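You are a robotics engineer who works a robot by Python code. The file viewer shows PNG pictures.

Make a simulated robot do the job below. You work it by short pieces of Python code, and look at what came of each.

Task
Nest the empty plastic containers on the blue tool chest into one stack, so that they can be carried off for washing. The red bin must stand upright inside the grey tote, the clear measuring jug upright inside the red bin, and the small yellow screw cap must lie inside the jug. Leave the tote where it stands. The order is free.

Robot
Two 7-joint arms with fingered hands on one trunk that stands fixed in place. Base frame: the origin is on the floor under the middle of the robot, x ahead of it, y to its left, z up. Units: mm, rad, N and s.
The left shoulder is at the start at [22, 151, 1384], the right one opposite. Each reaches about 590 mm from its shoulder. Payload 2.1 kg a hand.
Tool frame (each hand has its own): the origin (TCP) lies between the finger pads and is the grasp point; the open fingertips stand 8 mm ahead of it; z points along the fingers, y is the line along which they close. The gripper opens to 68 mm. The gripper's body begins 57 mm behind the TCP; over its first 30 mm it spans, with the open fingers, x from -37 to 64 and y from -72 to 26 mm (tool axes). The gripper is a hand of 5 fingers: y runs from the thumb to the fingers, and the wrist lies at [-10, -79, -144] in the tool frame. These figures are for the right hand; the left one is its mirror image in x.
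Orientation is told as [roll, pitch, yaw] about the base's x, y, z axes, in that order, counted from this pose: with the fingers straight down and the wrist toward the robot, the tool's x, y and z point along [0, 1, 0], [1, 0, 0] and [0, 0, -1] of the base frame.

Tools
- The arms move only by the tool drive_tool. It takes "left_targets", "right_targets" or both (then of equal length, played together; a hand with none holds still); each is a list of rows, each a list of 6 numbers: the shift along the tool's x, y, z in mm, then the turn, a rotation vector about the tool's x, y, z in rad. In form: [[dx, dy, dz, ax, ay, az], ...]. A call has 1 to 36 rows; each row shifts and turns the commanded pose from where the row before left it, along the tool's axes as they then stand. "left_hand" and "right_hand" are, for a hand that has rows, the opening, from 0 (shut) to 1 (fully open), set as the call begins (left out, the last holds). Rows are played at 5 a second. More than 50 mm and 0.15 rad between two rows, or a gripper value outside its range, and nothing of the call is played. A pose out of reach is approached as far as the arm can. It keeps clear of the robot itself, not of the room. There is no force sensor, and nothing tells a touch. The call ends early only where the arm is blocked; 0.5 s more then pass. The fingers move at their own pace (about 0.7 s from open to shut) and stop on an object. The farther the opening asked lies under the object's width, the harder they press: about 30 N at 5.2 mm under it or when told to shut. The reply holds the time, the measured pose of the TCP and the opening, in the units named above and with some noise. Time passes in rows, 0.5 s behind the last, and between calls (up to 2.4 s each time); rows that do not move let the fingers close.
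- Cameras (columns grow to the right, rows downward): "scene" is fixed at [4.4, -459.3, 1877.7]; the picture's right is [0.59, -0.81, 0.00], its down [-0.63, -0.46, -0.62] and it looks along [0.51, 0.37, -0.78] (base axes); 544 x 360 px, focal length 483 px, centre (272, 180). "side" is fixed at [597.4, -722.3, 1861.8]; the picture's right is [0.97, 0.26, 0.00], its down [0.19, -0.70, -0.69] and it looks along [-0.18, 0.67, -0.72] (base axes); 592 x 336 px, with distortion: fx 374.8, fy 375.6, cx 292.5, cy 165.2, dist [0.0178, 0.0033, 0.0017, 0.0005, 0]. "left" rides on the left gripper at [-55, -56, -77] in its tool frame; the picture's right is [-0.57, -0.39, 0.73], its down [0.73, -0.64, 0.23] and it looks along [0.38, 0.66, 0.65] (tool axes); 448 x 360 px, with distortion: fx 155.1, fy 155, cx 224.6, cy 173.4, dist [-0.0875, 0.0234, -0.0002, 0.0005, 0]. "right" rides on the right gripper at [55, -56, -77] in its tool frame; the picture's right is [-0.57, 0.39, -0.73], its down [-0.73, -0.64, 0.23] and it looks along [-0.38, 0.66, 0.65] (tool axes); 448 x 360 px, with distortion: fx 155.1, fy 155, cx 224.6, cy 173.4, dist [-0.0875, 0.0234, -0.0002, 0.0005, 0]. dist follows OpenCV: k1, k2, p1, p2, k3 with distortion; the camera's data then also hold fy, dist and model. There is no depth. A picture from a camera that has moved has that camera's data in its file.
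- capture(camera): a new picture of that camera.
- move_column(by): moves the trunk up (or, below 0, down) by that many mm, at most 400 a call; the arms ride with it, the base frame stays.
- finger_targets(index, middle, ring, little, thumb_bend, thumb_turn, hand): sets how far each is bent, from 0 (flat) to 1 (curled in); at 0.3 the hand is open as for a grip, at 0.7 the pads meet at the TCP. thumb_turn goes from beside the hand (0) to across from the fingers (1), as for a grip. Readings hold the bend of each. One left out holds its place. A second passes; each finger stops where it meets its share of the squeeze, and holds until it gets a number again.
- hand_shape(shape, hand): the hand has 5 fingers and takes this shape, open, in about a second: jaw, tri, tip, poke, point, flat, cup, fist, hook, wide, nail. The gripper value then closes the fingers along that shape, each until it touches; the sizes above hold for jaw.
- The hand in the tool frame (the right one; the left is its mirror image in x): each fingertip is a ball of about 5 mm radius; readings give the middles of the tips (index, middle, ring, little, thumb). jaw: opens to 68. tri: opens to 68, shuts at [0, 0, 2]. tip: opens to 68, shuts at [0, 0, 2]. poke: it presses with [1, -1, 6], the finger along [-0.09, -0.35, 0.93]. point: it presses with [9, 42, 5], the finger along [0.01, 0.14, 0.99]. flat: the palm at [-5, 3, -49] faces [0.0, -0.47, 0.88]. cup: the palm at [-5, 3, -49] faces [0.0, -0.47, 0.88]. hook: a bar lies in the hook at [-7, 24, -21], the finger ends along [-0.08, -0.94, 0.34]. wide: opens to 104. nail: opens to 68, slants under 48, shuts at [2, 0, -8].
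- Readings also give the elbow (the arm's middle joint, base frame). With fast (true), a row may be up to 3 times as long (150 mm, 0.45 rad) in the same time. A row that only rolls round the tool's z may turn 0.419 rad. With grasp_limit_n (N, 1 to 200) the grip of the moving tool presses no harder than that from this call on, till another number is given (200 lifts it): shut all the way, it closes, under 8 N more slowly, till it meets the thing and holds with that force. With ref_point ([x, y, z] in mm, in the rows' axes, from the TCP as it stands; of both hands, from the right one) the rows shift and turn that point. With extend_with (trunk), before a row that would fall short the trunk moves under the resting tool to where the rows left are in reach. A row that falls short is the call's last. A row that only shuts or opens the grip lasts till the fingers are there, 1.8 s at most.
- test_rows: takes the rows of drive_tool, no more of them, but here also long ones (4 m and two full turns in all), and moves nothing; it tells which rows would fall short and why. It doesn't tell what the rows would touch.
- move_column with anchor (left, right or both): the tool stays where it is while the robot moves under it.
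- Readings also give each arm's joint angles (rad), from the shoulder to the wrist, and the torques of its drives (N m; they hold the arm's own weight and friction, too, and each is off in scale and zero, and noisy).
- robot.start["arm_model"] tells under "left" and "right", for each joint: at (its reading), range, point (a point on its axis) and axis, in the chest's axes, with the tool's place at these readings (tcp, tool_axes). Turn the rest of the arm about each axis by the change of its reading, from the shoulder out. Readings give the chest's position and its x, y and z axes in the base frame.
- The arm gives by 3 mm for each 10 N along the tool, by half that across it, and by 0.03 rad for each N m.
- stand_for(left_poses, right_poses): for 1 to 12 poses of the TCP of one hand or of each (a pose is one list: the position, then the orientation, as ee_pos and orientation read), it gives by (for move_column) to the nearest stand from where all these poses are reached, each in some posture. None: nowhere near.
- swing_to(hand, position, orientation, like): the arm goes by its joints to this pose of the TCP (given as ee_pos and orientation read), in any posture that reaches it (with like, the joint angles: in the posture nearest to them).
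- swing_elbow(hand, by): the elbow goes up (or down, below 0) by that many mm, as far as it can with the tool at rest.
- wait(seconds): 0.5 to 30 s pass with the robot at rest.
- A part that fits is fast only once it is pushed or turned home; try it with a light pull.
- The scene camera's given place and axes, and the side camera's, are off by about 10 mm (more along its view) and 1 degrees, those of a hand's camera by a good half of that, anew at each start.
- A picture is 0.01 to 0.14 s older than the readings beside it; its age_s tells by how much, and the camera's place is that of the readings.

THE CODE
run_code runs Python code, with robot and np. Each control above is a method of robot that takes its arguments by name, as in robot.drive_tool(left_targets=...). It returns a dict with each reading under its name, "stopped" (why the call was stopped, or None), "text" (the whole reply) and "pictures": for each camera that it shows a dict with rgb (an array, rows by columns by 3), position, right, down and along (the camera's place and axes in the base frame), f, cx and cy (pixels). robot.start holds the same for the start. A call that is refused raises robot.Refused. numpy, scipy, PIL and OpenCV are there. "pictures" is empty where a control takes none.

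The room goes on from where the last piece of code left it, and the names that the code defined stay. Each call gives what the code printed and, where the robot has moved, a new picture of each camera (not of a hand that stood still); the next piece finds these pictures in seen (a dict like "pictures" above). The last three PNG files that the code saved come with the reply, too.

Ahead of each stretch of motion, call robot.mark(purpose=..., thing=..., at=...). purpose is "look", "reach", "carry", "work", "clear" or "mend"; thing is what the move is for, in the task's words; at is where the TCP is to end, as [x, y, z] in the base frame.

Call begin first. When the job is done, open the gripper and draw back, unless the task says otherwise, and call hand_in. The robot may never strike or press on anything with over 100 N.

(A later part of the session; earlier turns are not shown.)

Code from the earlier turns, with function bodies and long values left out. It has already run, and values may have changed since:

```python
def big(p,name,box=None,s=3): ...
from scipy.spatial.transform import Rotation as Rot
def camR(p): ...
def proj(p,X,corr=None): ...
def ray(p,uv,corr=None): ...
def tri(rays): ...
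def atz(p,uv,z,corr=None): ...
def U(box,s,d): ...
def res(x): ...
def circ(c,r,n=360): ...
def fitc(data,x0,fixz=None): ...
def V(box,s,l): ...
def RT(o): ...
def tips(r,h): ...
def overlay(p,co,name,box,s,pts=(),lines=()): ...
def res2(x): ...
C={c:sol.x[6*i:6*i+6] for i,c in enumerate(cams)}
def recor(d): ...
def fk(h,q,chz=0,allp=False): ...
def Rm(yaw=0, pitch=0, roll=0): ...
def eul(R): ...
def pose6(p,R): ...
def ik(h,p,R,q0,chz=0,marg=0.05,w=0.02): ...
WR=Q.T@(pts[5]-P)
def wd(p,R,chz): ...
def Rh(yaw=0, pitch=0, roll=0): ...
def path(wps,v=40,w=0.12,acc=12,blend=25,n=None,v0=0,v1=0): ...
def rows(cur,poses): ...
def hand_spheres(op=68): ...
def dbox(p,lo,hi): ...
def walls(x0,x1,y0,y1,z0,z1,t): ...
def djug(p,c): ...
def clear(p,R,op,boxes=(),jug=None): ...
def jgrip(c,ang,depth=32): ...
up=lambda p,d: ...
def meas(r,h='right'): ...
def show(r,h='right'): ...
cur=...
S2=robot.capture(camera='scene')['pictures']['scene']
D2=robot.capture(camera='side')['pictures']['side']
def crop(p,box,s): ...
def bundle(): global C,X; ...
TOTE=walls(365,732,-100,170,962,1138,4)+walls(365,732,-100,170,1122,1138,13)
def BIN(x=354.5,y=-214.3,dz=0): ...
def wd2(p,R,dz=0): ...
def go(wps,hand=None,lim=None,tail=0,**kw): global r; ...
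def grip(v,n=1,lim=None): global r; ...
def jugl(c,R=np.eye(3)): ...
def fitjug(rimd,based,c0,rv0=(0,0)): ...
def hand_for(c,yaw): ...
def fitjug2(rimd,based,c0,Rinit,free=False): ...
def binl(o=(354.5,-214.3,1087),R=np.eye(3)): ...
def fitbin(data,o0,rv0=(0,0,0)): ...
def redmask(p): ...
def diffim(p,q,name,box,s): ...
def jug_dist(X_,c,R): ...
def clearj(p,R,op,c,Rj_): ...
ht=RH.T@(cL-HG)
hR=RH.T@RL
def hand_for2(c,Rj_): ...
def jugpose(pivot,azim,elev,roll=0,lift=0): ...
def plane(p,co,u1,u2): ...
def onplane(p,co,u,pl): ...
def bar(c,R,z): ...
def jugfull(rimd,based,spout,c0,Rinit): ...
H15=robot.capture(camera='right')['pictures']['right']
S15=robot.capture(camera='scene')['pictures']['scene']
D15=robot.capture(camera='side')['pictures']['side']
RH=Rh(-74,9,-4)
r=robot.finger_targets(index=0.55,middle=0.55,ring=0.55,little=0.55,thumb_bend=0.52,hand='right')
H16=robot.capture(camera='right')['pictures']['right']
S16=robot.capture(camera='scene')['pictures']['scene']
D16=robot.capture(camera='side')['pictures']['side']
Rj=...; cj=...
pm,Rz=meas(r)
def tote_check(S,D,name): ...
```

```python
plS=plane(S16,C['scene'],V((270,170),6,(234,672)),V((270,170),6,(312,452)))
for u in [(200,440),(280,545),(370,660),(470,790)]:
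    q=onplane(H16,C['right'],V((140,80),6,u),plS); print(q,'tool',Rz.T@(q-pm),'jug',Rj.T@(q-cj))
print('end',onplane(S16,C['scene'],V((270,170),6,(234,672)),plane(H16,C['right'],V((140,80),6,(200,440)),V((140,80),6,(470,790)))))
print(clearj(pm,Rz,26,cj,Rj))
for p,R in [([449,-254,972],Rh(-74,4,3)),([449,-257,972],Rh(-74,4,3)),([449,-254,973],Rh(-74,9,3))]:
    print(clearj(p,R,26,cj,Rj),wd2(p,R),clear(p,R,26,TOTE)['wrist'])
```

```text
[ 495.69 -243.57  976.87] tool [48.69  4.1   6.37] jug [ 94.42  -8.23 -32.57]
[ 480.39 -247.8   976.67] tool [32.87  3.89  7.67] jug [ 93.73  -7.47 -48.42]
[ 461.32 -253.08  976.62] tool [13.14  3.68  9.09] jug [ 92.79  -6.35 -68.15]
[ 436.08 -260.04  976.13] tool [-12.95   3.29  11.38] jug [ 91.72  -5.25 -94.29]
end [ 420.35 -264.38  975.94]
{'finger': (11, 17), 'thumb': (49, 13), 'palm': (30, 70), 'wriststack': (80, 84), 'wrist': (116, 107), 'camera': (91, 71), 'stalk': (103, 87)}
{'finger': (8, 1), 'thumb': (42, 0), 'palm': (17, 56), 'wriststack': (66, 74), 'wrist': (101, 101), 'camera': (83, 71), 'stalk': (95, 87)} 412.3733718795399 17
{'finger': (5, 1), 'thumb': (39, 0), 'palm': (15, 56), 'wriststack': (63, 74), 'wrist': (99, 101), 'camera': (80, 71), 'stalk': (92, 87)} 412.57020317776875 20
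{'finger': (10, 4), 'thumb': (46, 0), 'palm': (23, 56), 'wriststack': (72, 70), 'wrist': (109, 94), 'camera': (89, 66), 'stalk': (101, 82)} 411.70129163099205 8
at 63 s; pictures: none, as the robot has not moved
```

```python
RH=Rh(-74.5,7,3)
go([([456,-253,972.5],RH)],v=8,w=0.05,acc=5)
H17=robot.capture(camera='right')['pictures']['right'];S17=robot.capture(camera='scene')['pictures']['scene']
print(tips(r,'right'))
overlay(H17,C['right'],'a.png',(140,80,300,270),6,tips(r,'right'));big(S17,'b.png',(270,170,450,340),6)
```

```text
5 rows
t 64.2 stopped None pos [456.8, -251.1, 971.9] ori [  3.04  -7.28 -74.54] open 22.2
 cmd [ 456.  -253.   972.5] [  3.   -7.  -74.5] q [1.028, 0.305, -0.969, 0.682, 0.136, -1.393, 1.74] elbow [215.6, -196.3, 1158.8] chest [12.5, 1.0, 1263.5]
 tips [[3.6, 16.4, 1.9], [-8.4, 16.8, 1.9], [-18.1, 17.7, -0.6], [-28.2, 18.5, -7.8], [-0.9, -20.1, 2.1]] bend [0.56, 0.55, 0.55, 0.55, 0.52, 1.0] tau [6.11, 0.93, 1.11, 1.12, -0.22, 0.03, 0.04]
[[ 464.76 -266.    972.28]
 [ 453.33 -269.66  971.7 ]
 [ 444.04 -272.89  973.79]
 [ 433.94 -275.63  980.49]
 [ 450.8  -232.35  967.23]]
at 64 s; pictures: scene, right, side, a.png, b.png
```

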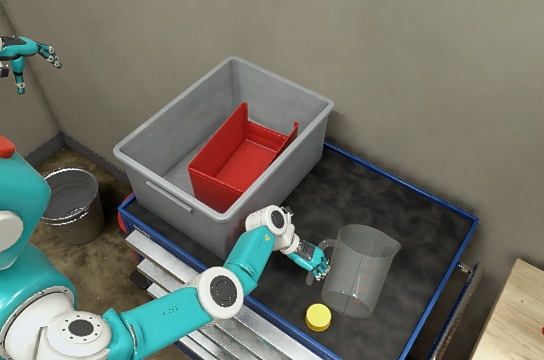

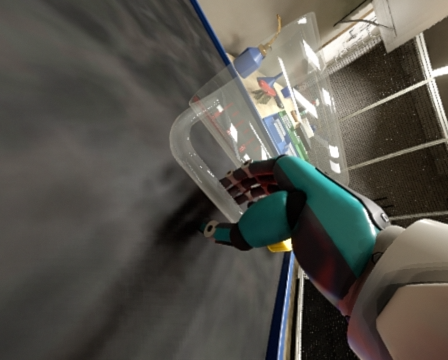

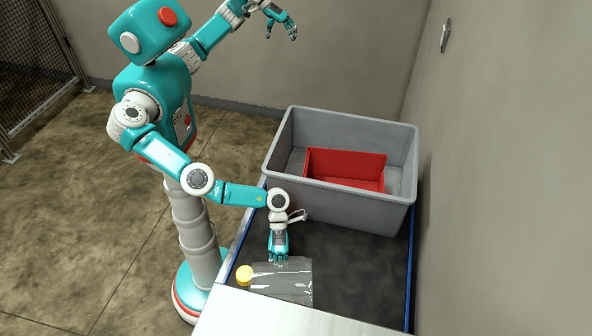

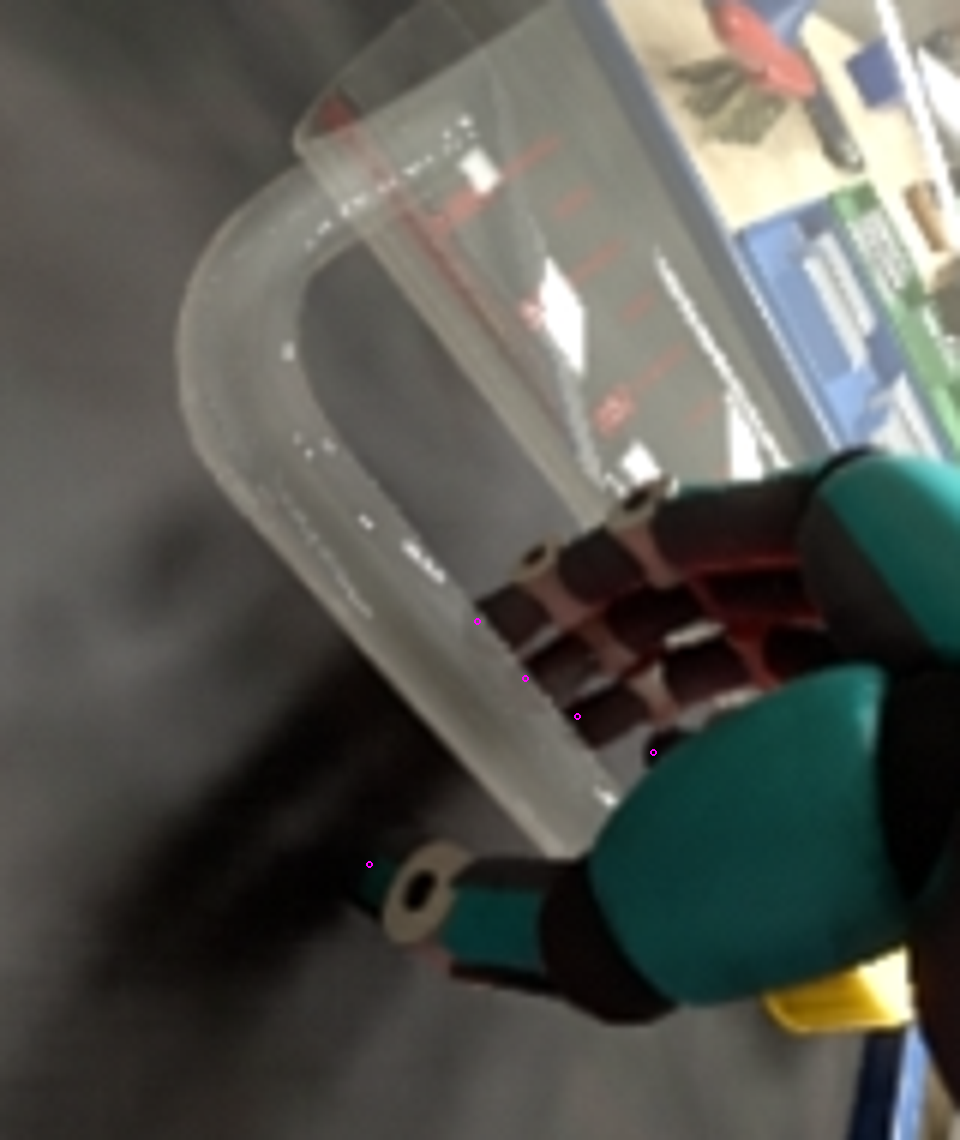

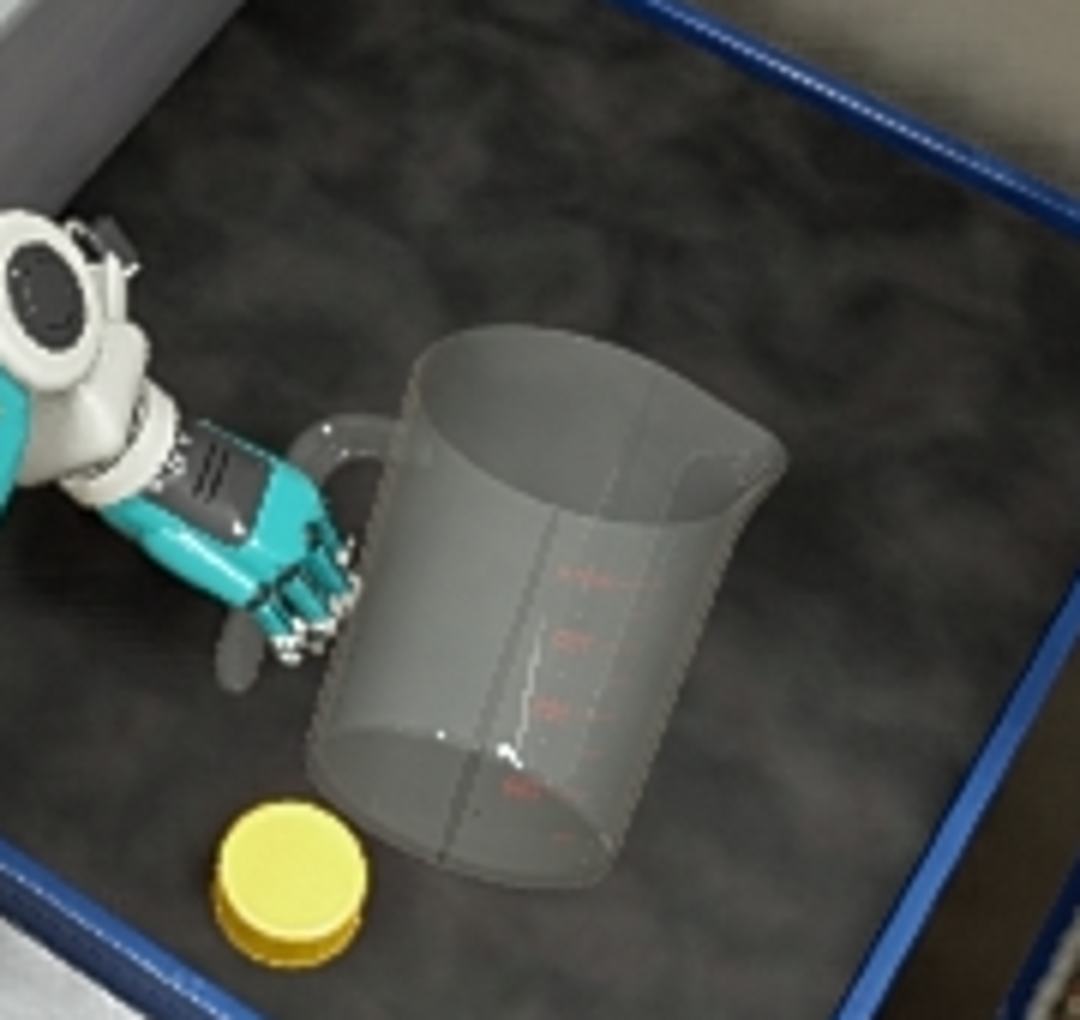

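```python
r=robot.finger_targets(index=0.73,middle=0.70,thumb_bend=0.85,hand='right'); show(r)
r=robot.wait(seconds=0.6); show(r)
H18=robot.capture(camera='right')['pictures']['right'];S18=robot.capture(camera='scene')['pictures']['scene'];D18=robot.capture(camera='side')['pictures']['side']
overlay(H18,C['right'],'a.png',(140,10,360,280),5,tips(r,'right'));big(S18,'b.png',(270,170,450,340),6);big(D18,'c.png',(220,190,360,320),7)
```

```text
t 65.4 stopped None pos [455.4, -251.4, 972.4] ori [  3.04  -7.56 -74.6 ] open 0.7
 cmd [ 456.  -253.   972.5] [  3.   -7.  -74.5] q [1.028, 0.307, -0.97, 0.681, 0.134, -1.391, 1.74] elbow [215.6, -196.3, 1158.8] chest [11.9, 1.1, 1263.5]
 tips [[7.0, 10.0, 4.3], [-7.3, 10.9, 4.5], [-18.1, 17.7, -0.6], [-28.2, 18.5, -7.8], [2.0, -4.3, 0.9]] bend [0.61, 0.6, 0.55, 0.55, 0.69, 1.0] tau [6.02, 0.05, 0.87, 0.63, -0.01, 0.1, 0.05]
t 66.0 stopped None pos [455.5, -251.3, 972.4] ori [  3.04  -7.56 -74.6 ] open 0.7
 cmd [ 456.  -253.   972.5] [  3.   -7.  -74.5] q [1.03, 0.305, -0.972, 0.681, 0.134, -1.391, 1.742] elbow [215.6, -196.3, 1158.8] chest [11.9, 0.9, 1263.5]
 tips [[7.0, 10.0, 4.3], [-7.3, 10.9, 4.5], [-18.1, 17.7, -0.6], [-28.2, 18.5, -7.8], [2.0, -4.3, 0.9]] bend [0.61, 0.6, 0.55, 0.55, 0.69, 1.0] tau [5.96, -0.06, 0.92, 1.0, 0.06, 0.15, 0.01]
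at 66 s; pictures: scene, right, side, a.png, b.png, c.png
```

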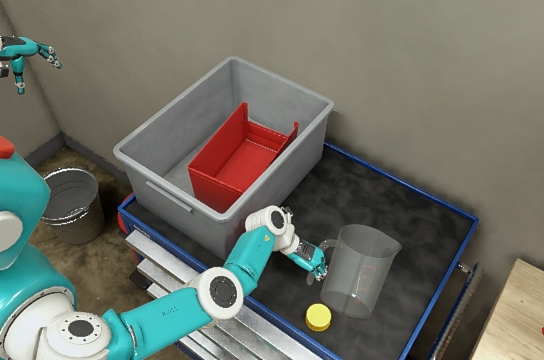

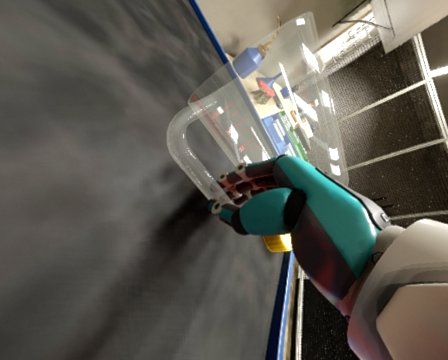

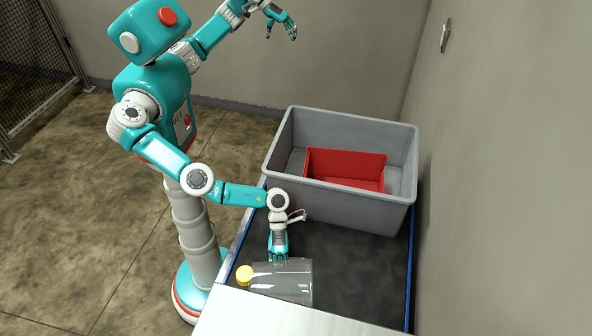

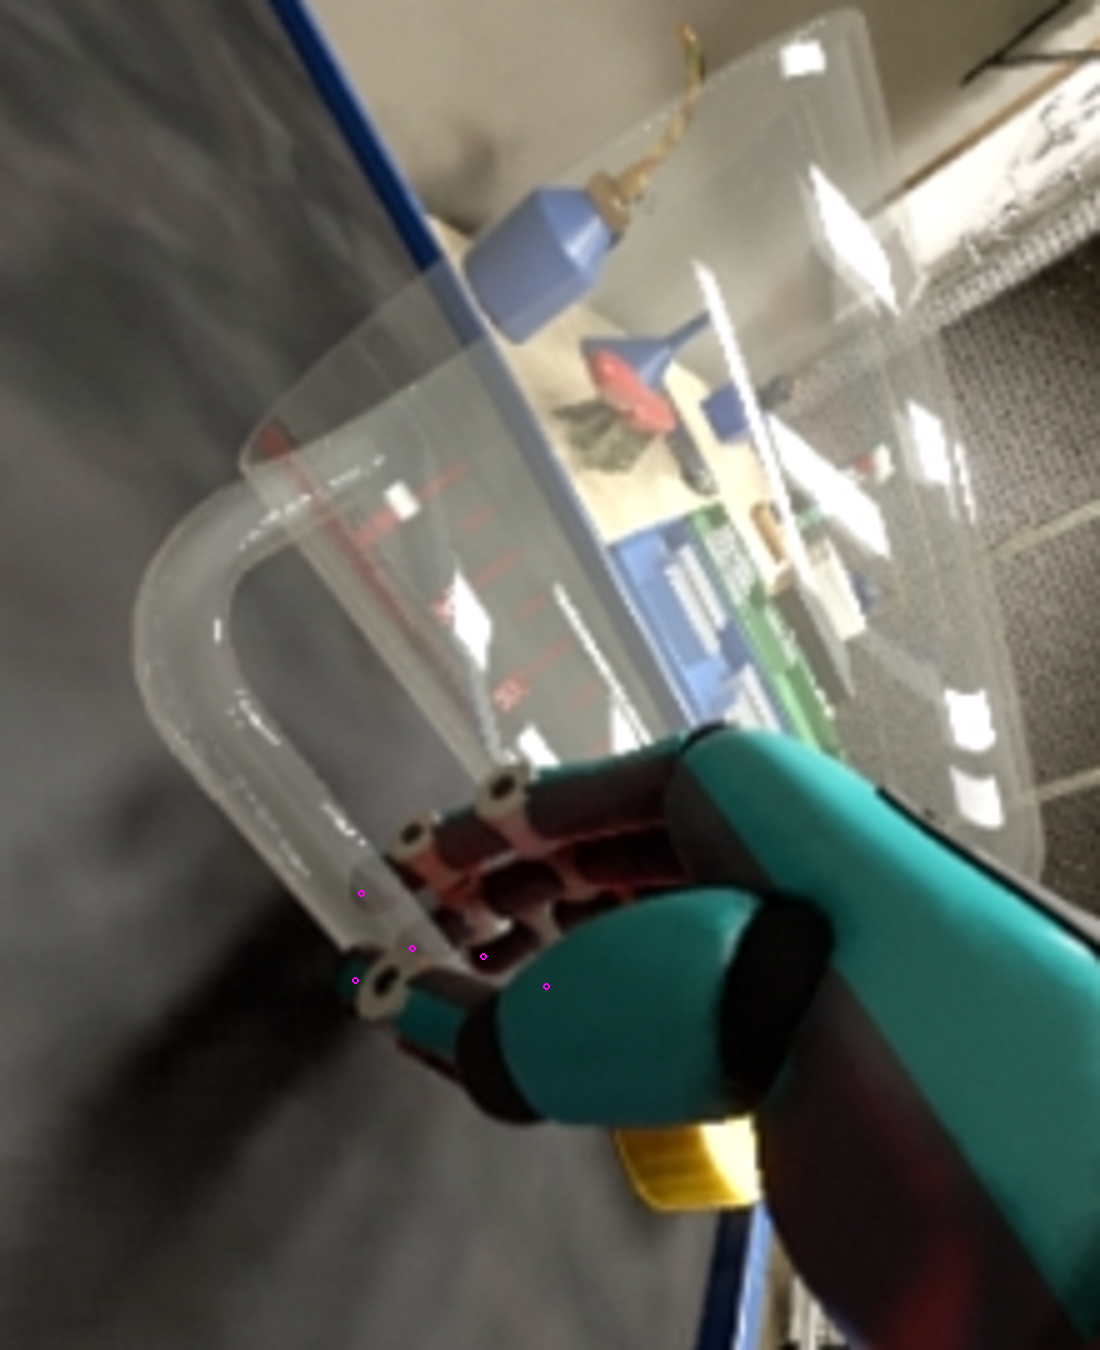

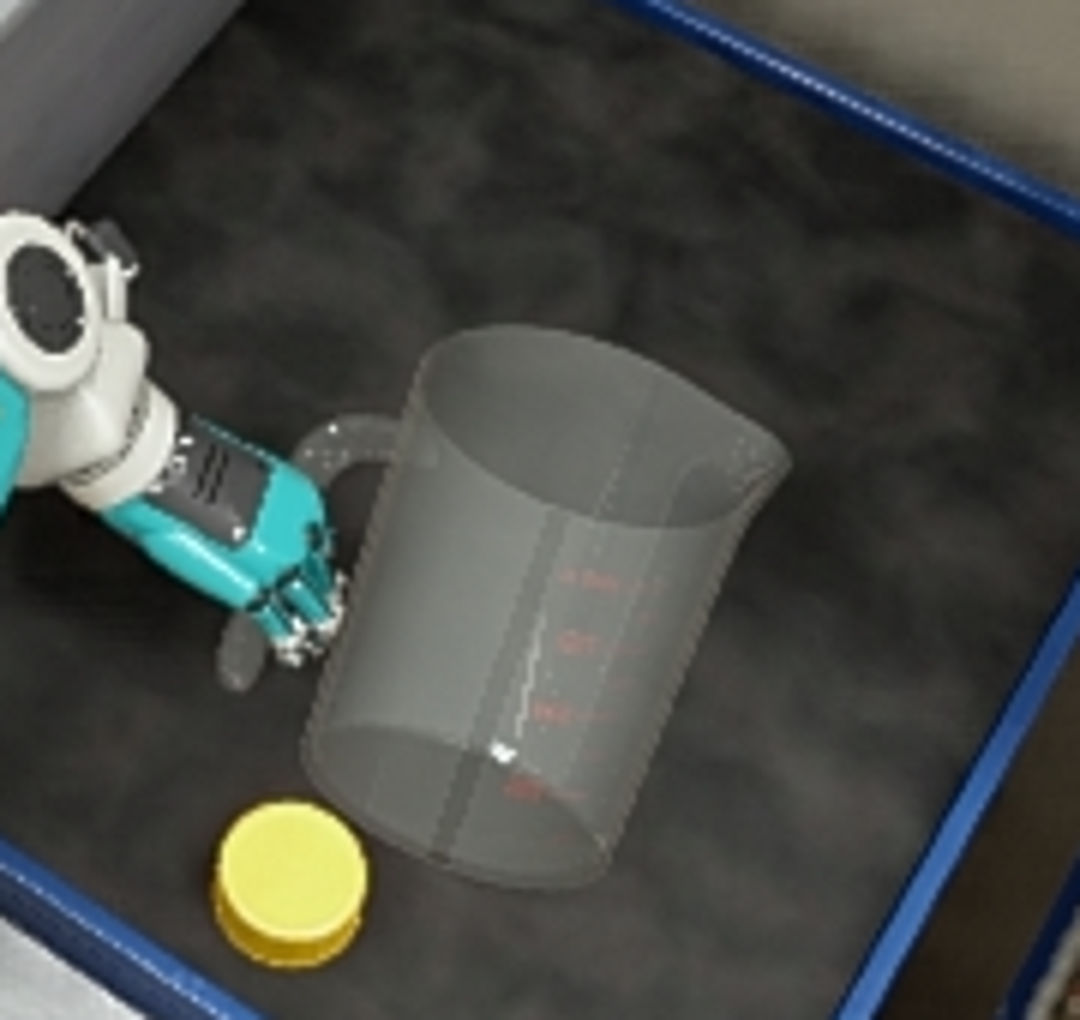

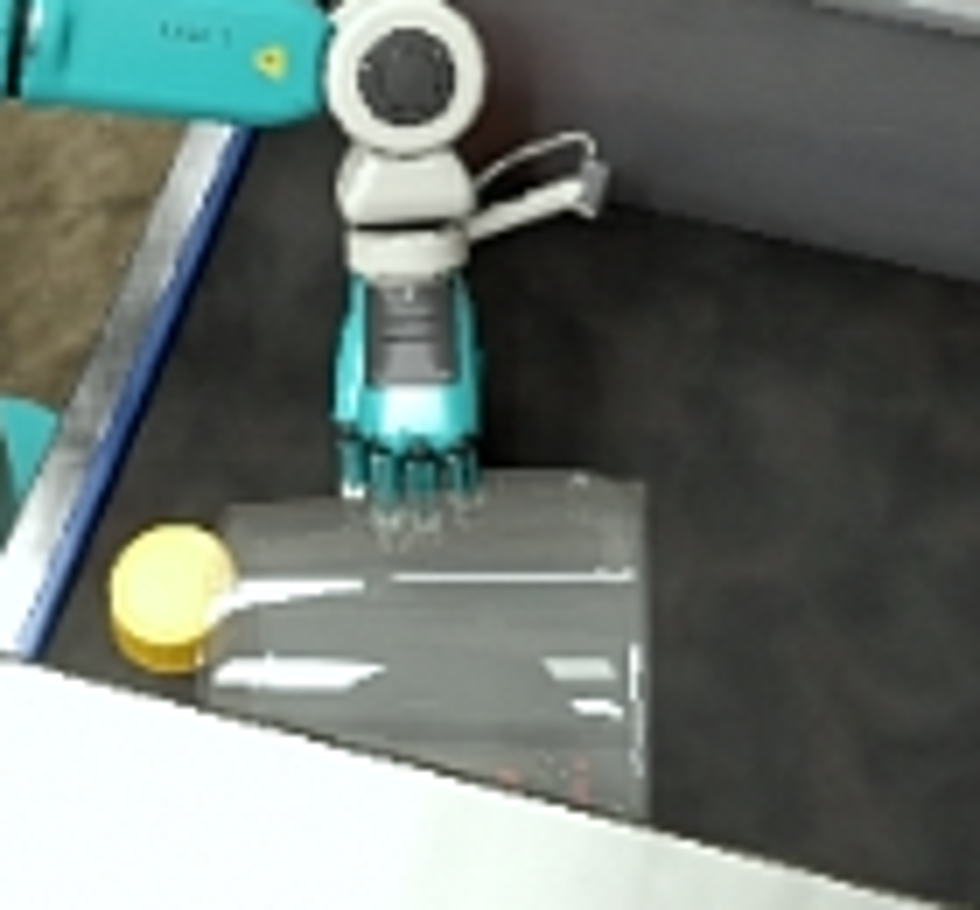

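```python
robot.mark(purpose='mend',thing='clear measuring jug',at=[395,-205,1040])
go([([459,-264,1003],Rh(-74.5,8,3)),([459,-266,1037],Rh(-74.5,10,5))],v=13,acc=5)
H19=robot.capture(camera='right')['pictures']['right'];S19=robot.capture(camera='scene')['pictures']['scene'];D19=robot.capture(camera='side')['pictures']['side']
overlay(H19,C['right'],'a.png',(140,50,340,290),5,tips(r,'right'));big(S19,'b.png',(270,170,450,340),6);big(D19,'c.png',(220,190,360,320),7)
```

```text
8 rows
t 68.5 stopped None pos [459.7, -264.6, 1037.6] ori [  4.81  -9.91 -74.43] open 0.3
 cmd [ 459. -266. 1037.] [  5.  -10.  -74.5] q [1.061, 0.461, -0.925, 1.025, 0.143, -1.618, 1.672] elbow [209.2, -231.4, 1171.3] chest [12.5, 0.7, 1263.1]
 tips [[7.6, 15.1, 4.2], [-7.3, 13.4, 6.1], [-18.6, 18.9, 0.3], [-28.3, 20.3, -7.4], [2.6, 2.9, -2.3]] bend [0.55, 0.56, 0.54, 0.54, 0.72, 1.0] tau [7.2, 0.44, 1.31, 1.03, -0.49, 0.05, -0.02]
at 69 s; pictures: scene, right, side, a.png, b.png, c.png
```

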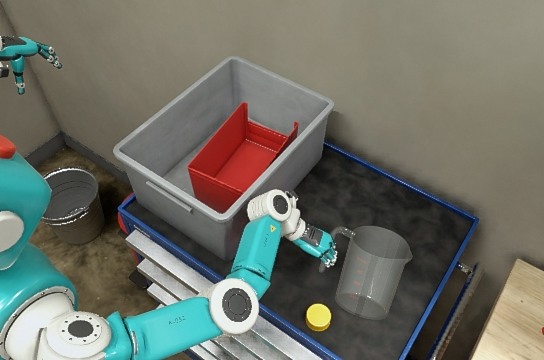

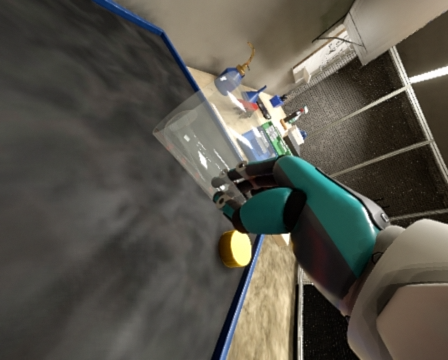

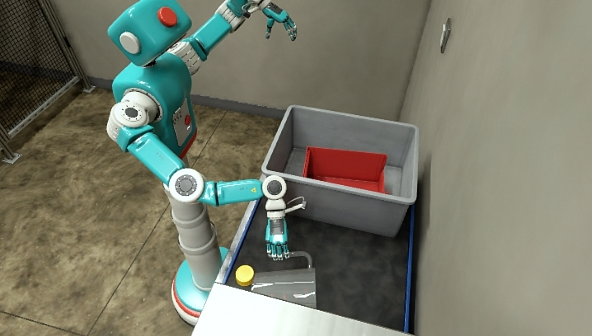

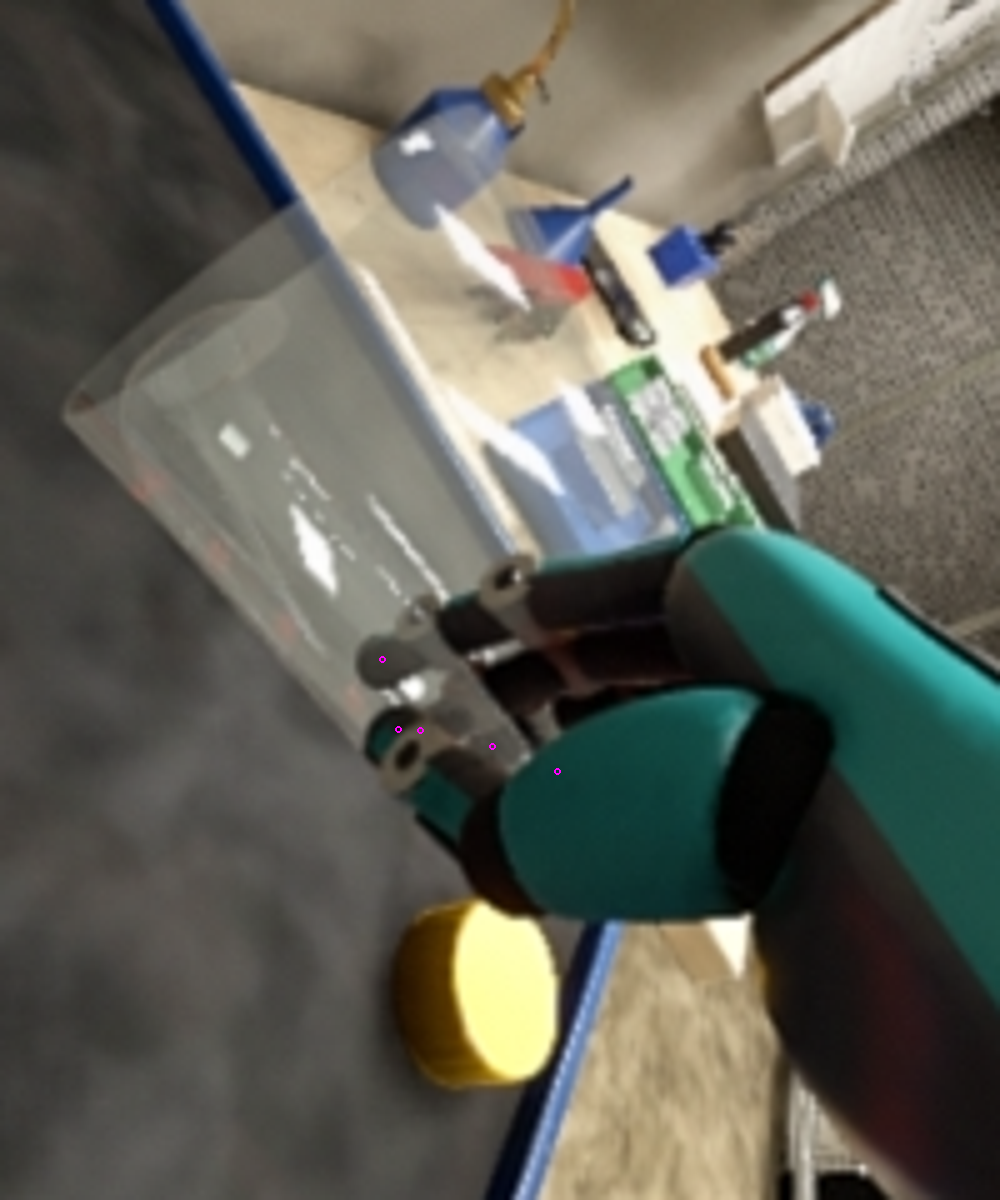

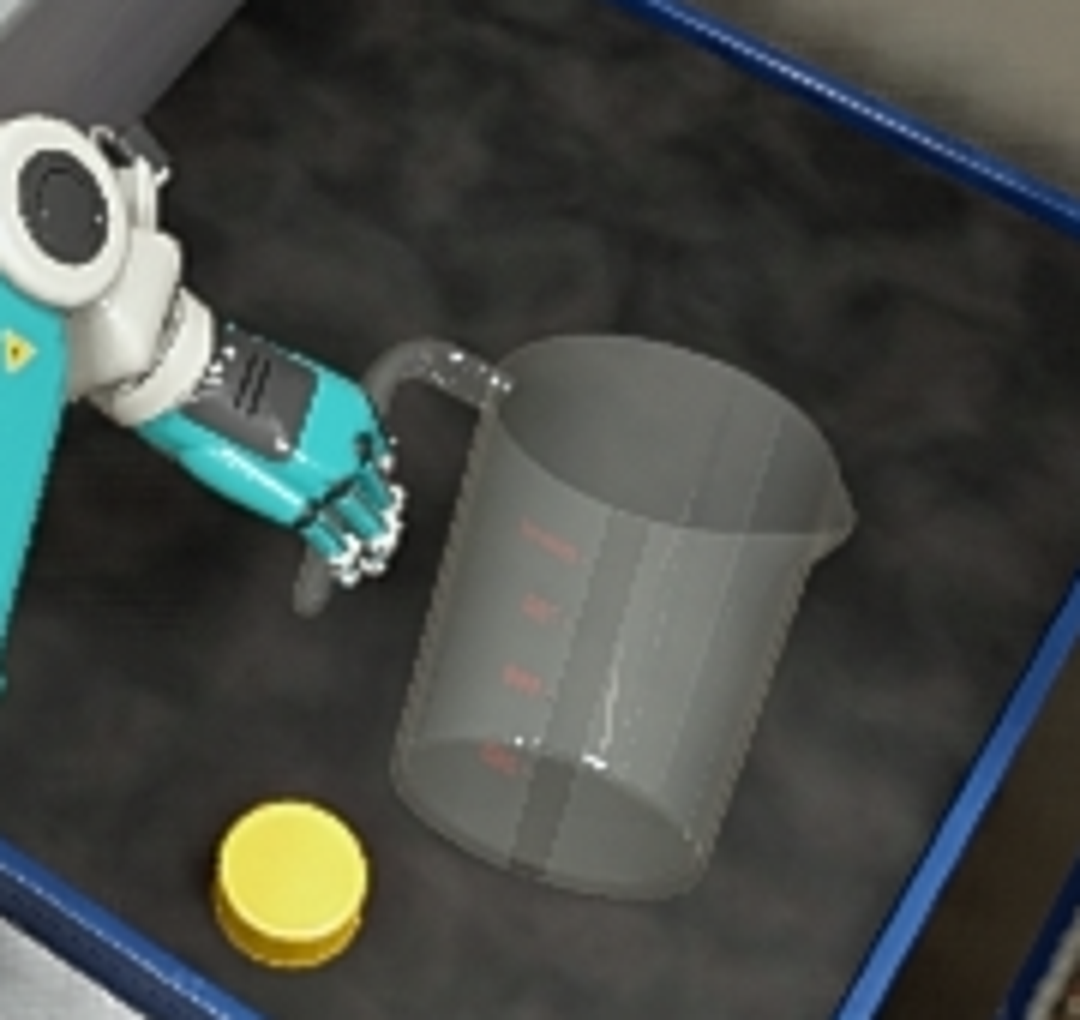

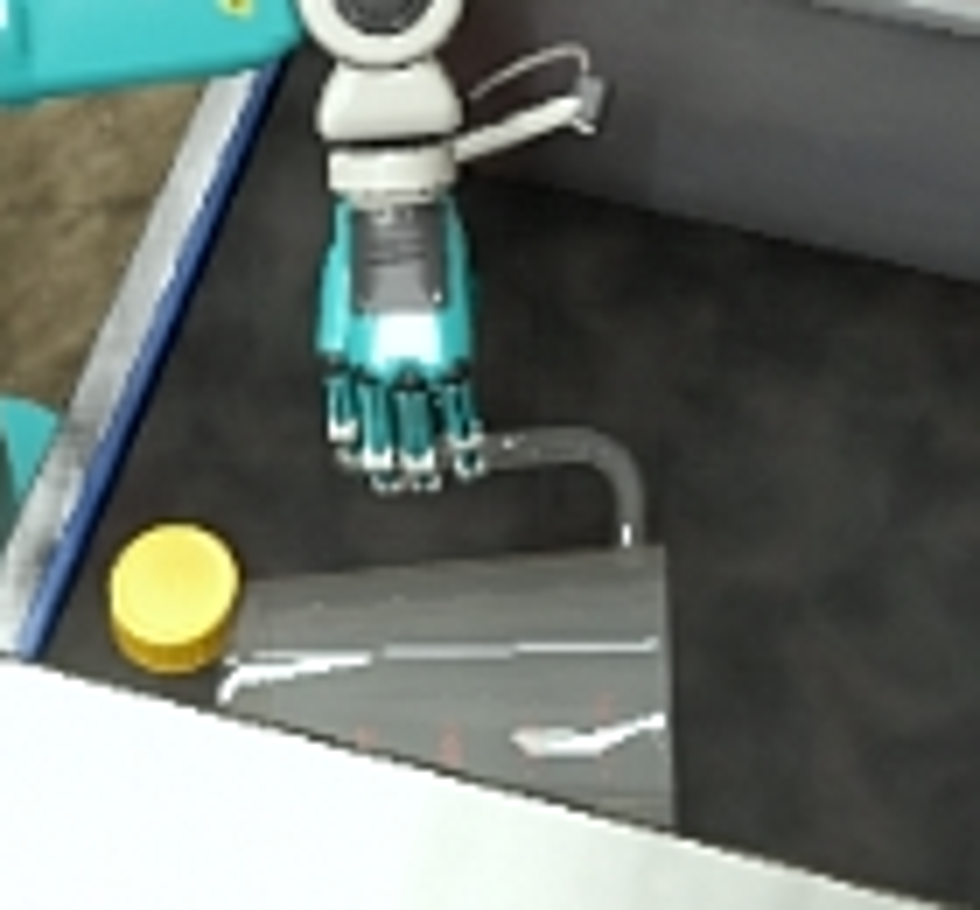

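```python
cj,Rj=jugfull([(S19,C['scene'],V((270,170),6,[(520,353),(610,335),(700,350),(780,395),(550,470),(640,517),(720,533)])),(D19,C['side'],V((220,190),7,[(664,548),(669,660),(674,800)])),(H19,C['right'],V((140,50),5,[(63,412),(170,303),(290,208),(300,272)]))],
[(S19,C['scene'],V((270,170),6,[(391,770),(440,832),(530,877),(640,898),(700,872),(460,735),(590,760),(670,810)]))],(S19,C['scene'],V((270,170),6,(856,520))),cj+[5,-25,0],Rj)
pm,Rz=meas(r)
plS=plane(S19,C['scene'],V((270,170),6,(309,600)),V((270,170),6,(382,385)))
for u in [(175,440),(270,560),(350,650)]:
    q=onplane(H19,C['right'],V((140,50),5,u),plS); print(q,'tool',Rz.T@(q-pm),'jug',Rj.T@(q-cj))
overlay(H19,C['right'],'a.png',(140,90,300,260),6,tips(r,'right'),jugl(cj,Rj)+[np.array([bar(cj,Rj,z)+Rj[:,1]*d for z in np.linspace(-116,-25,12)]) for d in(-10,0,10)])
```

```text
rim centre [ 557.03 -342.33 1021.56] axis [0.97 0.25 0.06] base [ 417.95 -378.65 1013.09] rms 0.4957122382999261
spout r 71.90222768905134 handle dir [-0.26  0.95  0.17] lowest base [ 420.83 -378.16  963.68] lowest rim [ 560.48 -341.74  962.46]
TCP in jug [101.82   2.78 -73.46]
jug axes in tool
 [[ 0.03  0.02  1.  ]
 [-0.94  0.34  0.03]
 [-0.34 -0.94  0.03]]
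[ 514.79 -259.32 1040.35] tool [54.38 10.04  3.54] jug [ 93.06   3.84 -18.76]
[ 494.27 -264.93 1038.46] tool [33.02  9.6   3.58] jug [ 92.72   3.27 -40.11]
[ 476.35 -269.91 1038.05] tool [14.46  9.52  2.43] jug [ 92.55   3.99 -58.7 ]
at 69 s; pictures: a.png
```

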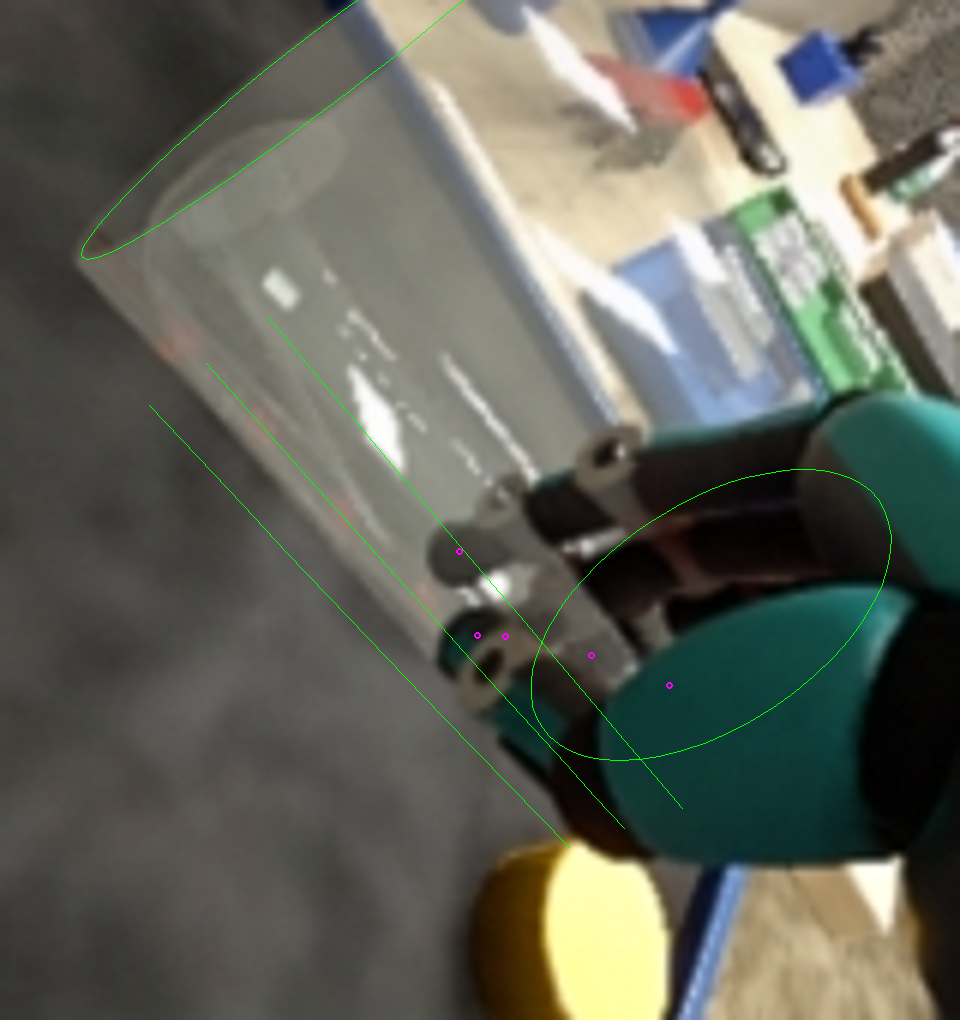

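```python
MAT=962.5
def set_inhand():
    global ht,hR
    pm,Rz=meas(r); ht=Rz.T@(cj-pm); hR=Rz.T@Rj
set_inhand()
def jugpose(pivot,azim,elev,roll=0,lift=0):
    a=np.array([np.cos(np.radians(azim))*np.cos(np.radians(elev)),np.sin(np.radians(azim))*np.cos(np.radians(elev)),np.sin(np.radians(elev))])
    l=np.array([-np.sin(np.radians(azim)),np.cos(np.radians(azim)),0]); u=np.cross(a,l)
    R=np.c_[l,u,a]@Rot.from_euler('z',roll,degrees=True).as_matrix()
    return np.array([pivot[0],pivot[1],MAT+lift])+49.5*u+144*a,R
CHEST=[((322,-485,500),(777,184,962.5)),((322,-485,960),(333,184,972)),((284,-450,500),(322,145,935)),((347,-343,960),(393,-297,983))]
def report(steps):
    W=[]
    for s_ in steps:
        c_,R_=jugpose(*s_); p_,Q_=hand_for2(c_,R_); W.append((p_,Q_))
        ct=clear(p_,Q_,12,TOTE); cc=clear(p_,Q_,12,CHEST)
        print(s_,'rim',c_,'tcp',p_,'wrist',p_+Q_@WR,round(wd2(p_,Q_)),'tote',min(ct.values()),min(ct,key=ct.get),'chest',min(cc.values()),min(cc,key=cc.get))
    return W
steps=[((421,-378),14.6,3.5,10,0),((430,-372),16,10,10,9),((452,-345),21,22,10,9),((478,-295),29,38,10,6),((494,-245),37,55,10,2),((497,-229),42,70,10,0),((497,-229),42,80,10,0),((497,-229),42,90,10,0)]
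W=report(steps)
print(robot.test_rows(right_targets=rows(cur['right'],W))['text'])
```

```text
((421, -378), 14.6, 3.5, 10, 0) rim [ 557.17 -342.53 1020.7 ] tcp [ 459.84 -264.76 1036.59] wrist [ 411.   -171.93 1163.34] 398 tote 19 wrist chest 65 thumb
((430, -372), 16, 10, 10, 9) rim [ 558.06 -335.28 1045.25] tcp [ 457.6  -260.27 1052.6 ] wrist [ 392.86 -172.58 1175.84] 378 tote 26 wrist chest 81 finger
((452, -345), 21, 22, 10, 9) rim [ 559.34 -303.8  1071.34] tcp [ 452.84 -237.78 1062.75] wrist [ 357.56 -164.95 1175.38] 343 tote 19 wrist chest 90 finger
((478, -295), 29, 38, 10, 6) rim [ 550.59 -254.76 1096.16] tcp [ 440.58 -201.64 1067.02] wrist [ 311.07 -156.65 1157.96] 304 tote 10 camera chest 90 finger
((494, -245), 37, 55, 10, 2) rim [ 527.58 -219.7  1110.85] tcp [ 420.51 -175.42 1062.38] wrist [ 267.96 -162.48 1122.61] 281 tote 1 camera chest 78 finger
((497, -229), 42, 70, 10, 0) rim [ 499.03 -227.17 1114.75] tcp [ 399.33 -182.66 1052.7 ] wrist [ 237.53 -190.9  1081.35] 283 tote 42 camera chest 62 finger
((497, -229), 42, 80, 10, 0) rim [ 479.36 -244.89 1112.91] tcp [ 388.16 -192.72 1044.11] wrist [ 224.08 -203.01 1050.49] 297 tote 71 camera chest 44 finger
((497, -229), 42, 90, 10, 0) rim [ 460.21 -262.12 1106.5 ] tcp [ 378.26 -201.62 1033.04] wrist [ 214.82 -211.35 1016.95] 318 tote 82 thumb chest 21 palm
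every row is in reach
right fingertips at the last pose, as now bent (base frame): [[389.0, -212.0, 1041.0], [391.0, -210.0, 1026.0], [389.0, -218.0, 1015.0], [383.0, -223.0, 1005.0], [378.0, -205.0, 1035.0]]
at 69 s; pictures: scene, side
```

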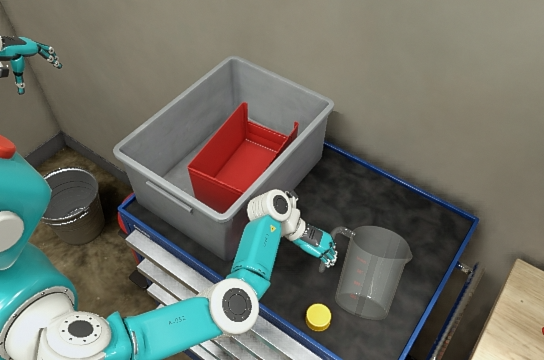

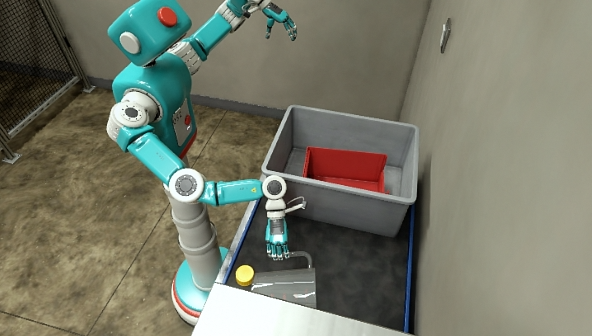

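```python
steps=[((430,-372),17,10,10,9),((455,-350),24,22,10,9),((480,-305),36,38,10,7),((495,-258),43,55,10,2),((497,-235),44,70,10,0),((497,-235),44,90,10,0)]
W=report(steps)
robot.mark(purpose='mend',thing='clear measuring jug',at=[float(a) for a in W[-1][0]])
go(W[:3],v=15,w=0.075,acc=5,blend=15)
H20=robot.capture(camera='right')['pictures']['right'];S20=robot.capture(camera='scene')['pictures']['scene'];D20=robot.capture(camera='side')['pictures']['side']
pm,Rz=meas(r); cj,Rj=pm+Rz@ht,Rz@hR
overlay(H20,C['right'],'a.png',(140,50,340,290),5,tips(r,'right'),jugl(cj,Rj));overlay(S20,C['scene'],'b.png',(250,150,430,320),6,(),jugl(cj,Rj));overlay(D20,C['side'],'c.png',(220,170,360,300),7,(),jugl(cj,Rj))
```

```text
((430, -372), 17, 10, 10, 9) rim [ 557.4  -333.05 1045.25] tcp [ 455.64 -259.81 1052.6 ] wrist [ 389.38 -173.26 1175.84] 374 tote 26 wrist chest 81 finger
((455, -350), 24, 22, 10, 9) rim [ 560.03 -303.24 1071.34] tcp [ 450.23 -242.89 1062.75] wrist [ 351.27 -175.14 1175.38] 338 tote 28 wrist chest 87 finger
((480, -305), 36, 38, 10, 7) rim [ 547.15 -256.21 1097.16] tcp [ 431.48 -216.89 1068.02] wrist [ 297.46 -188.02 1158.96] 293 tote 28 camera chest 91 finger
((495, -258), 43, 55, 10, 2) rim [ 525.75 -229.32 1110.85] tcp [ 414.64 -196.48 1062.38] wrist [ 261.57 -199.56 1122.61] 280 tote 30 camera chest 78 finger
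((497, -235), 44, 70, 10, 0) rim [ 498.97 -233.1  1114.75] tcp [ 397.77 -192.1  1052.7 ] wrist [ 236.36 -205.98 1081.35] 285 tote 54 camera chest 62 finger
((497, -235), 44, 90, 10, 0) rim [ 461.39 -269.39 1106.5 ] tcp [ 377.38 -211.78 1033.04] wrist [ 214.38 -227.2  1016.95] 321 tote 93 thumb chest 21 palm
13 rows
t 72.0 stopped None pos [432.4, -216.4, 1065.9] ori [ 39.65  -8.88 -59.07] open 0.3
 cmd [ 431.48 -216.89 1068.02] [ 39.9   -8.66 -58.9 ] q [0.653, 0.881, -0.806, 1.878, 0.077, -1.258, 2.07] elbow [129.6, -306.3, 1151.7] chest [11.8, -0.1, 1264.5]
 tips [[7.6, 15.1, 4.2], [-7.3, 13.4, 6.1], [-18.0, 18.0, -0.3], [-28.3, 20.3, -7.4], [2.6, 2.9, -2.3]] bend [0.55, 0.56, 0.54, 0.54, 0.72, 1.0] tau [5.33, 1.9, 2.5, 1.07, -0.58, 0.23, -0.04]
at 72 s; pictures: scene, right, side, a.png, b.png, c.png
```

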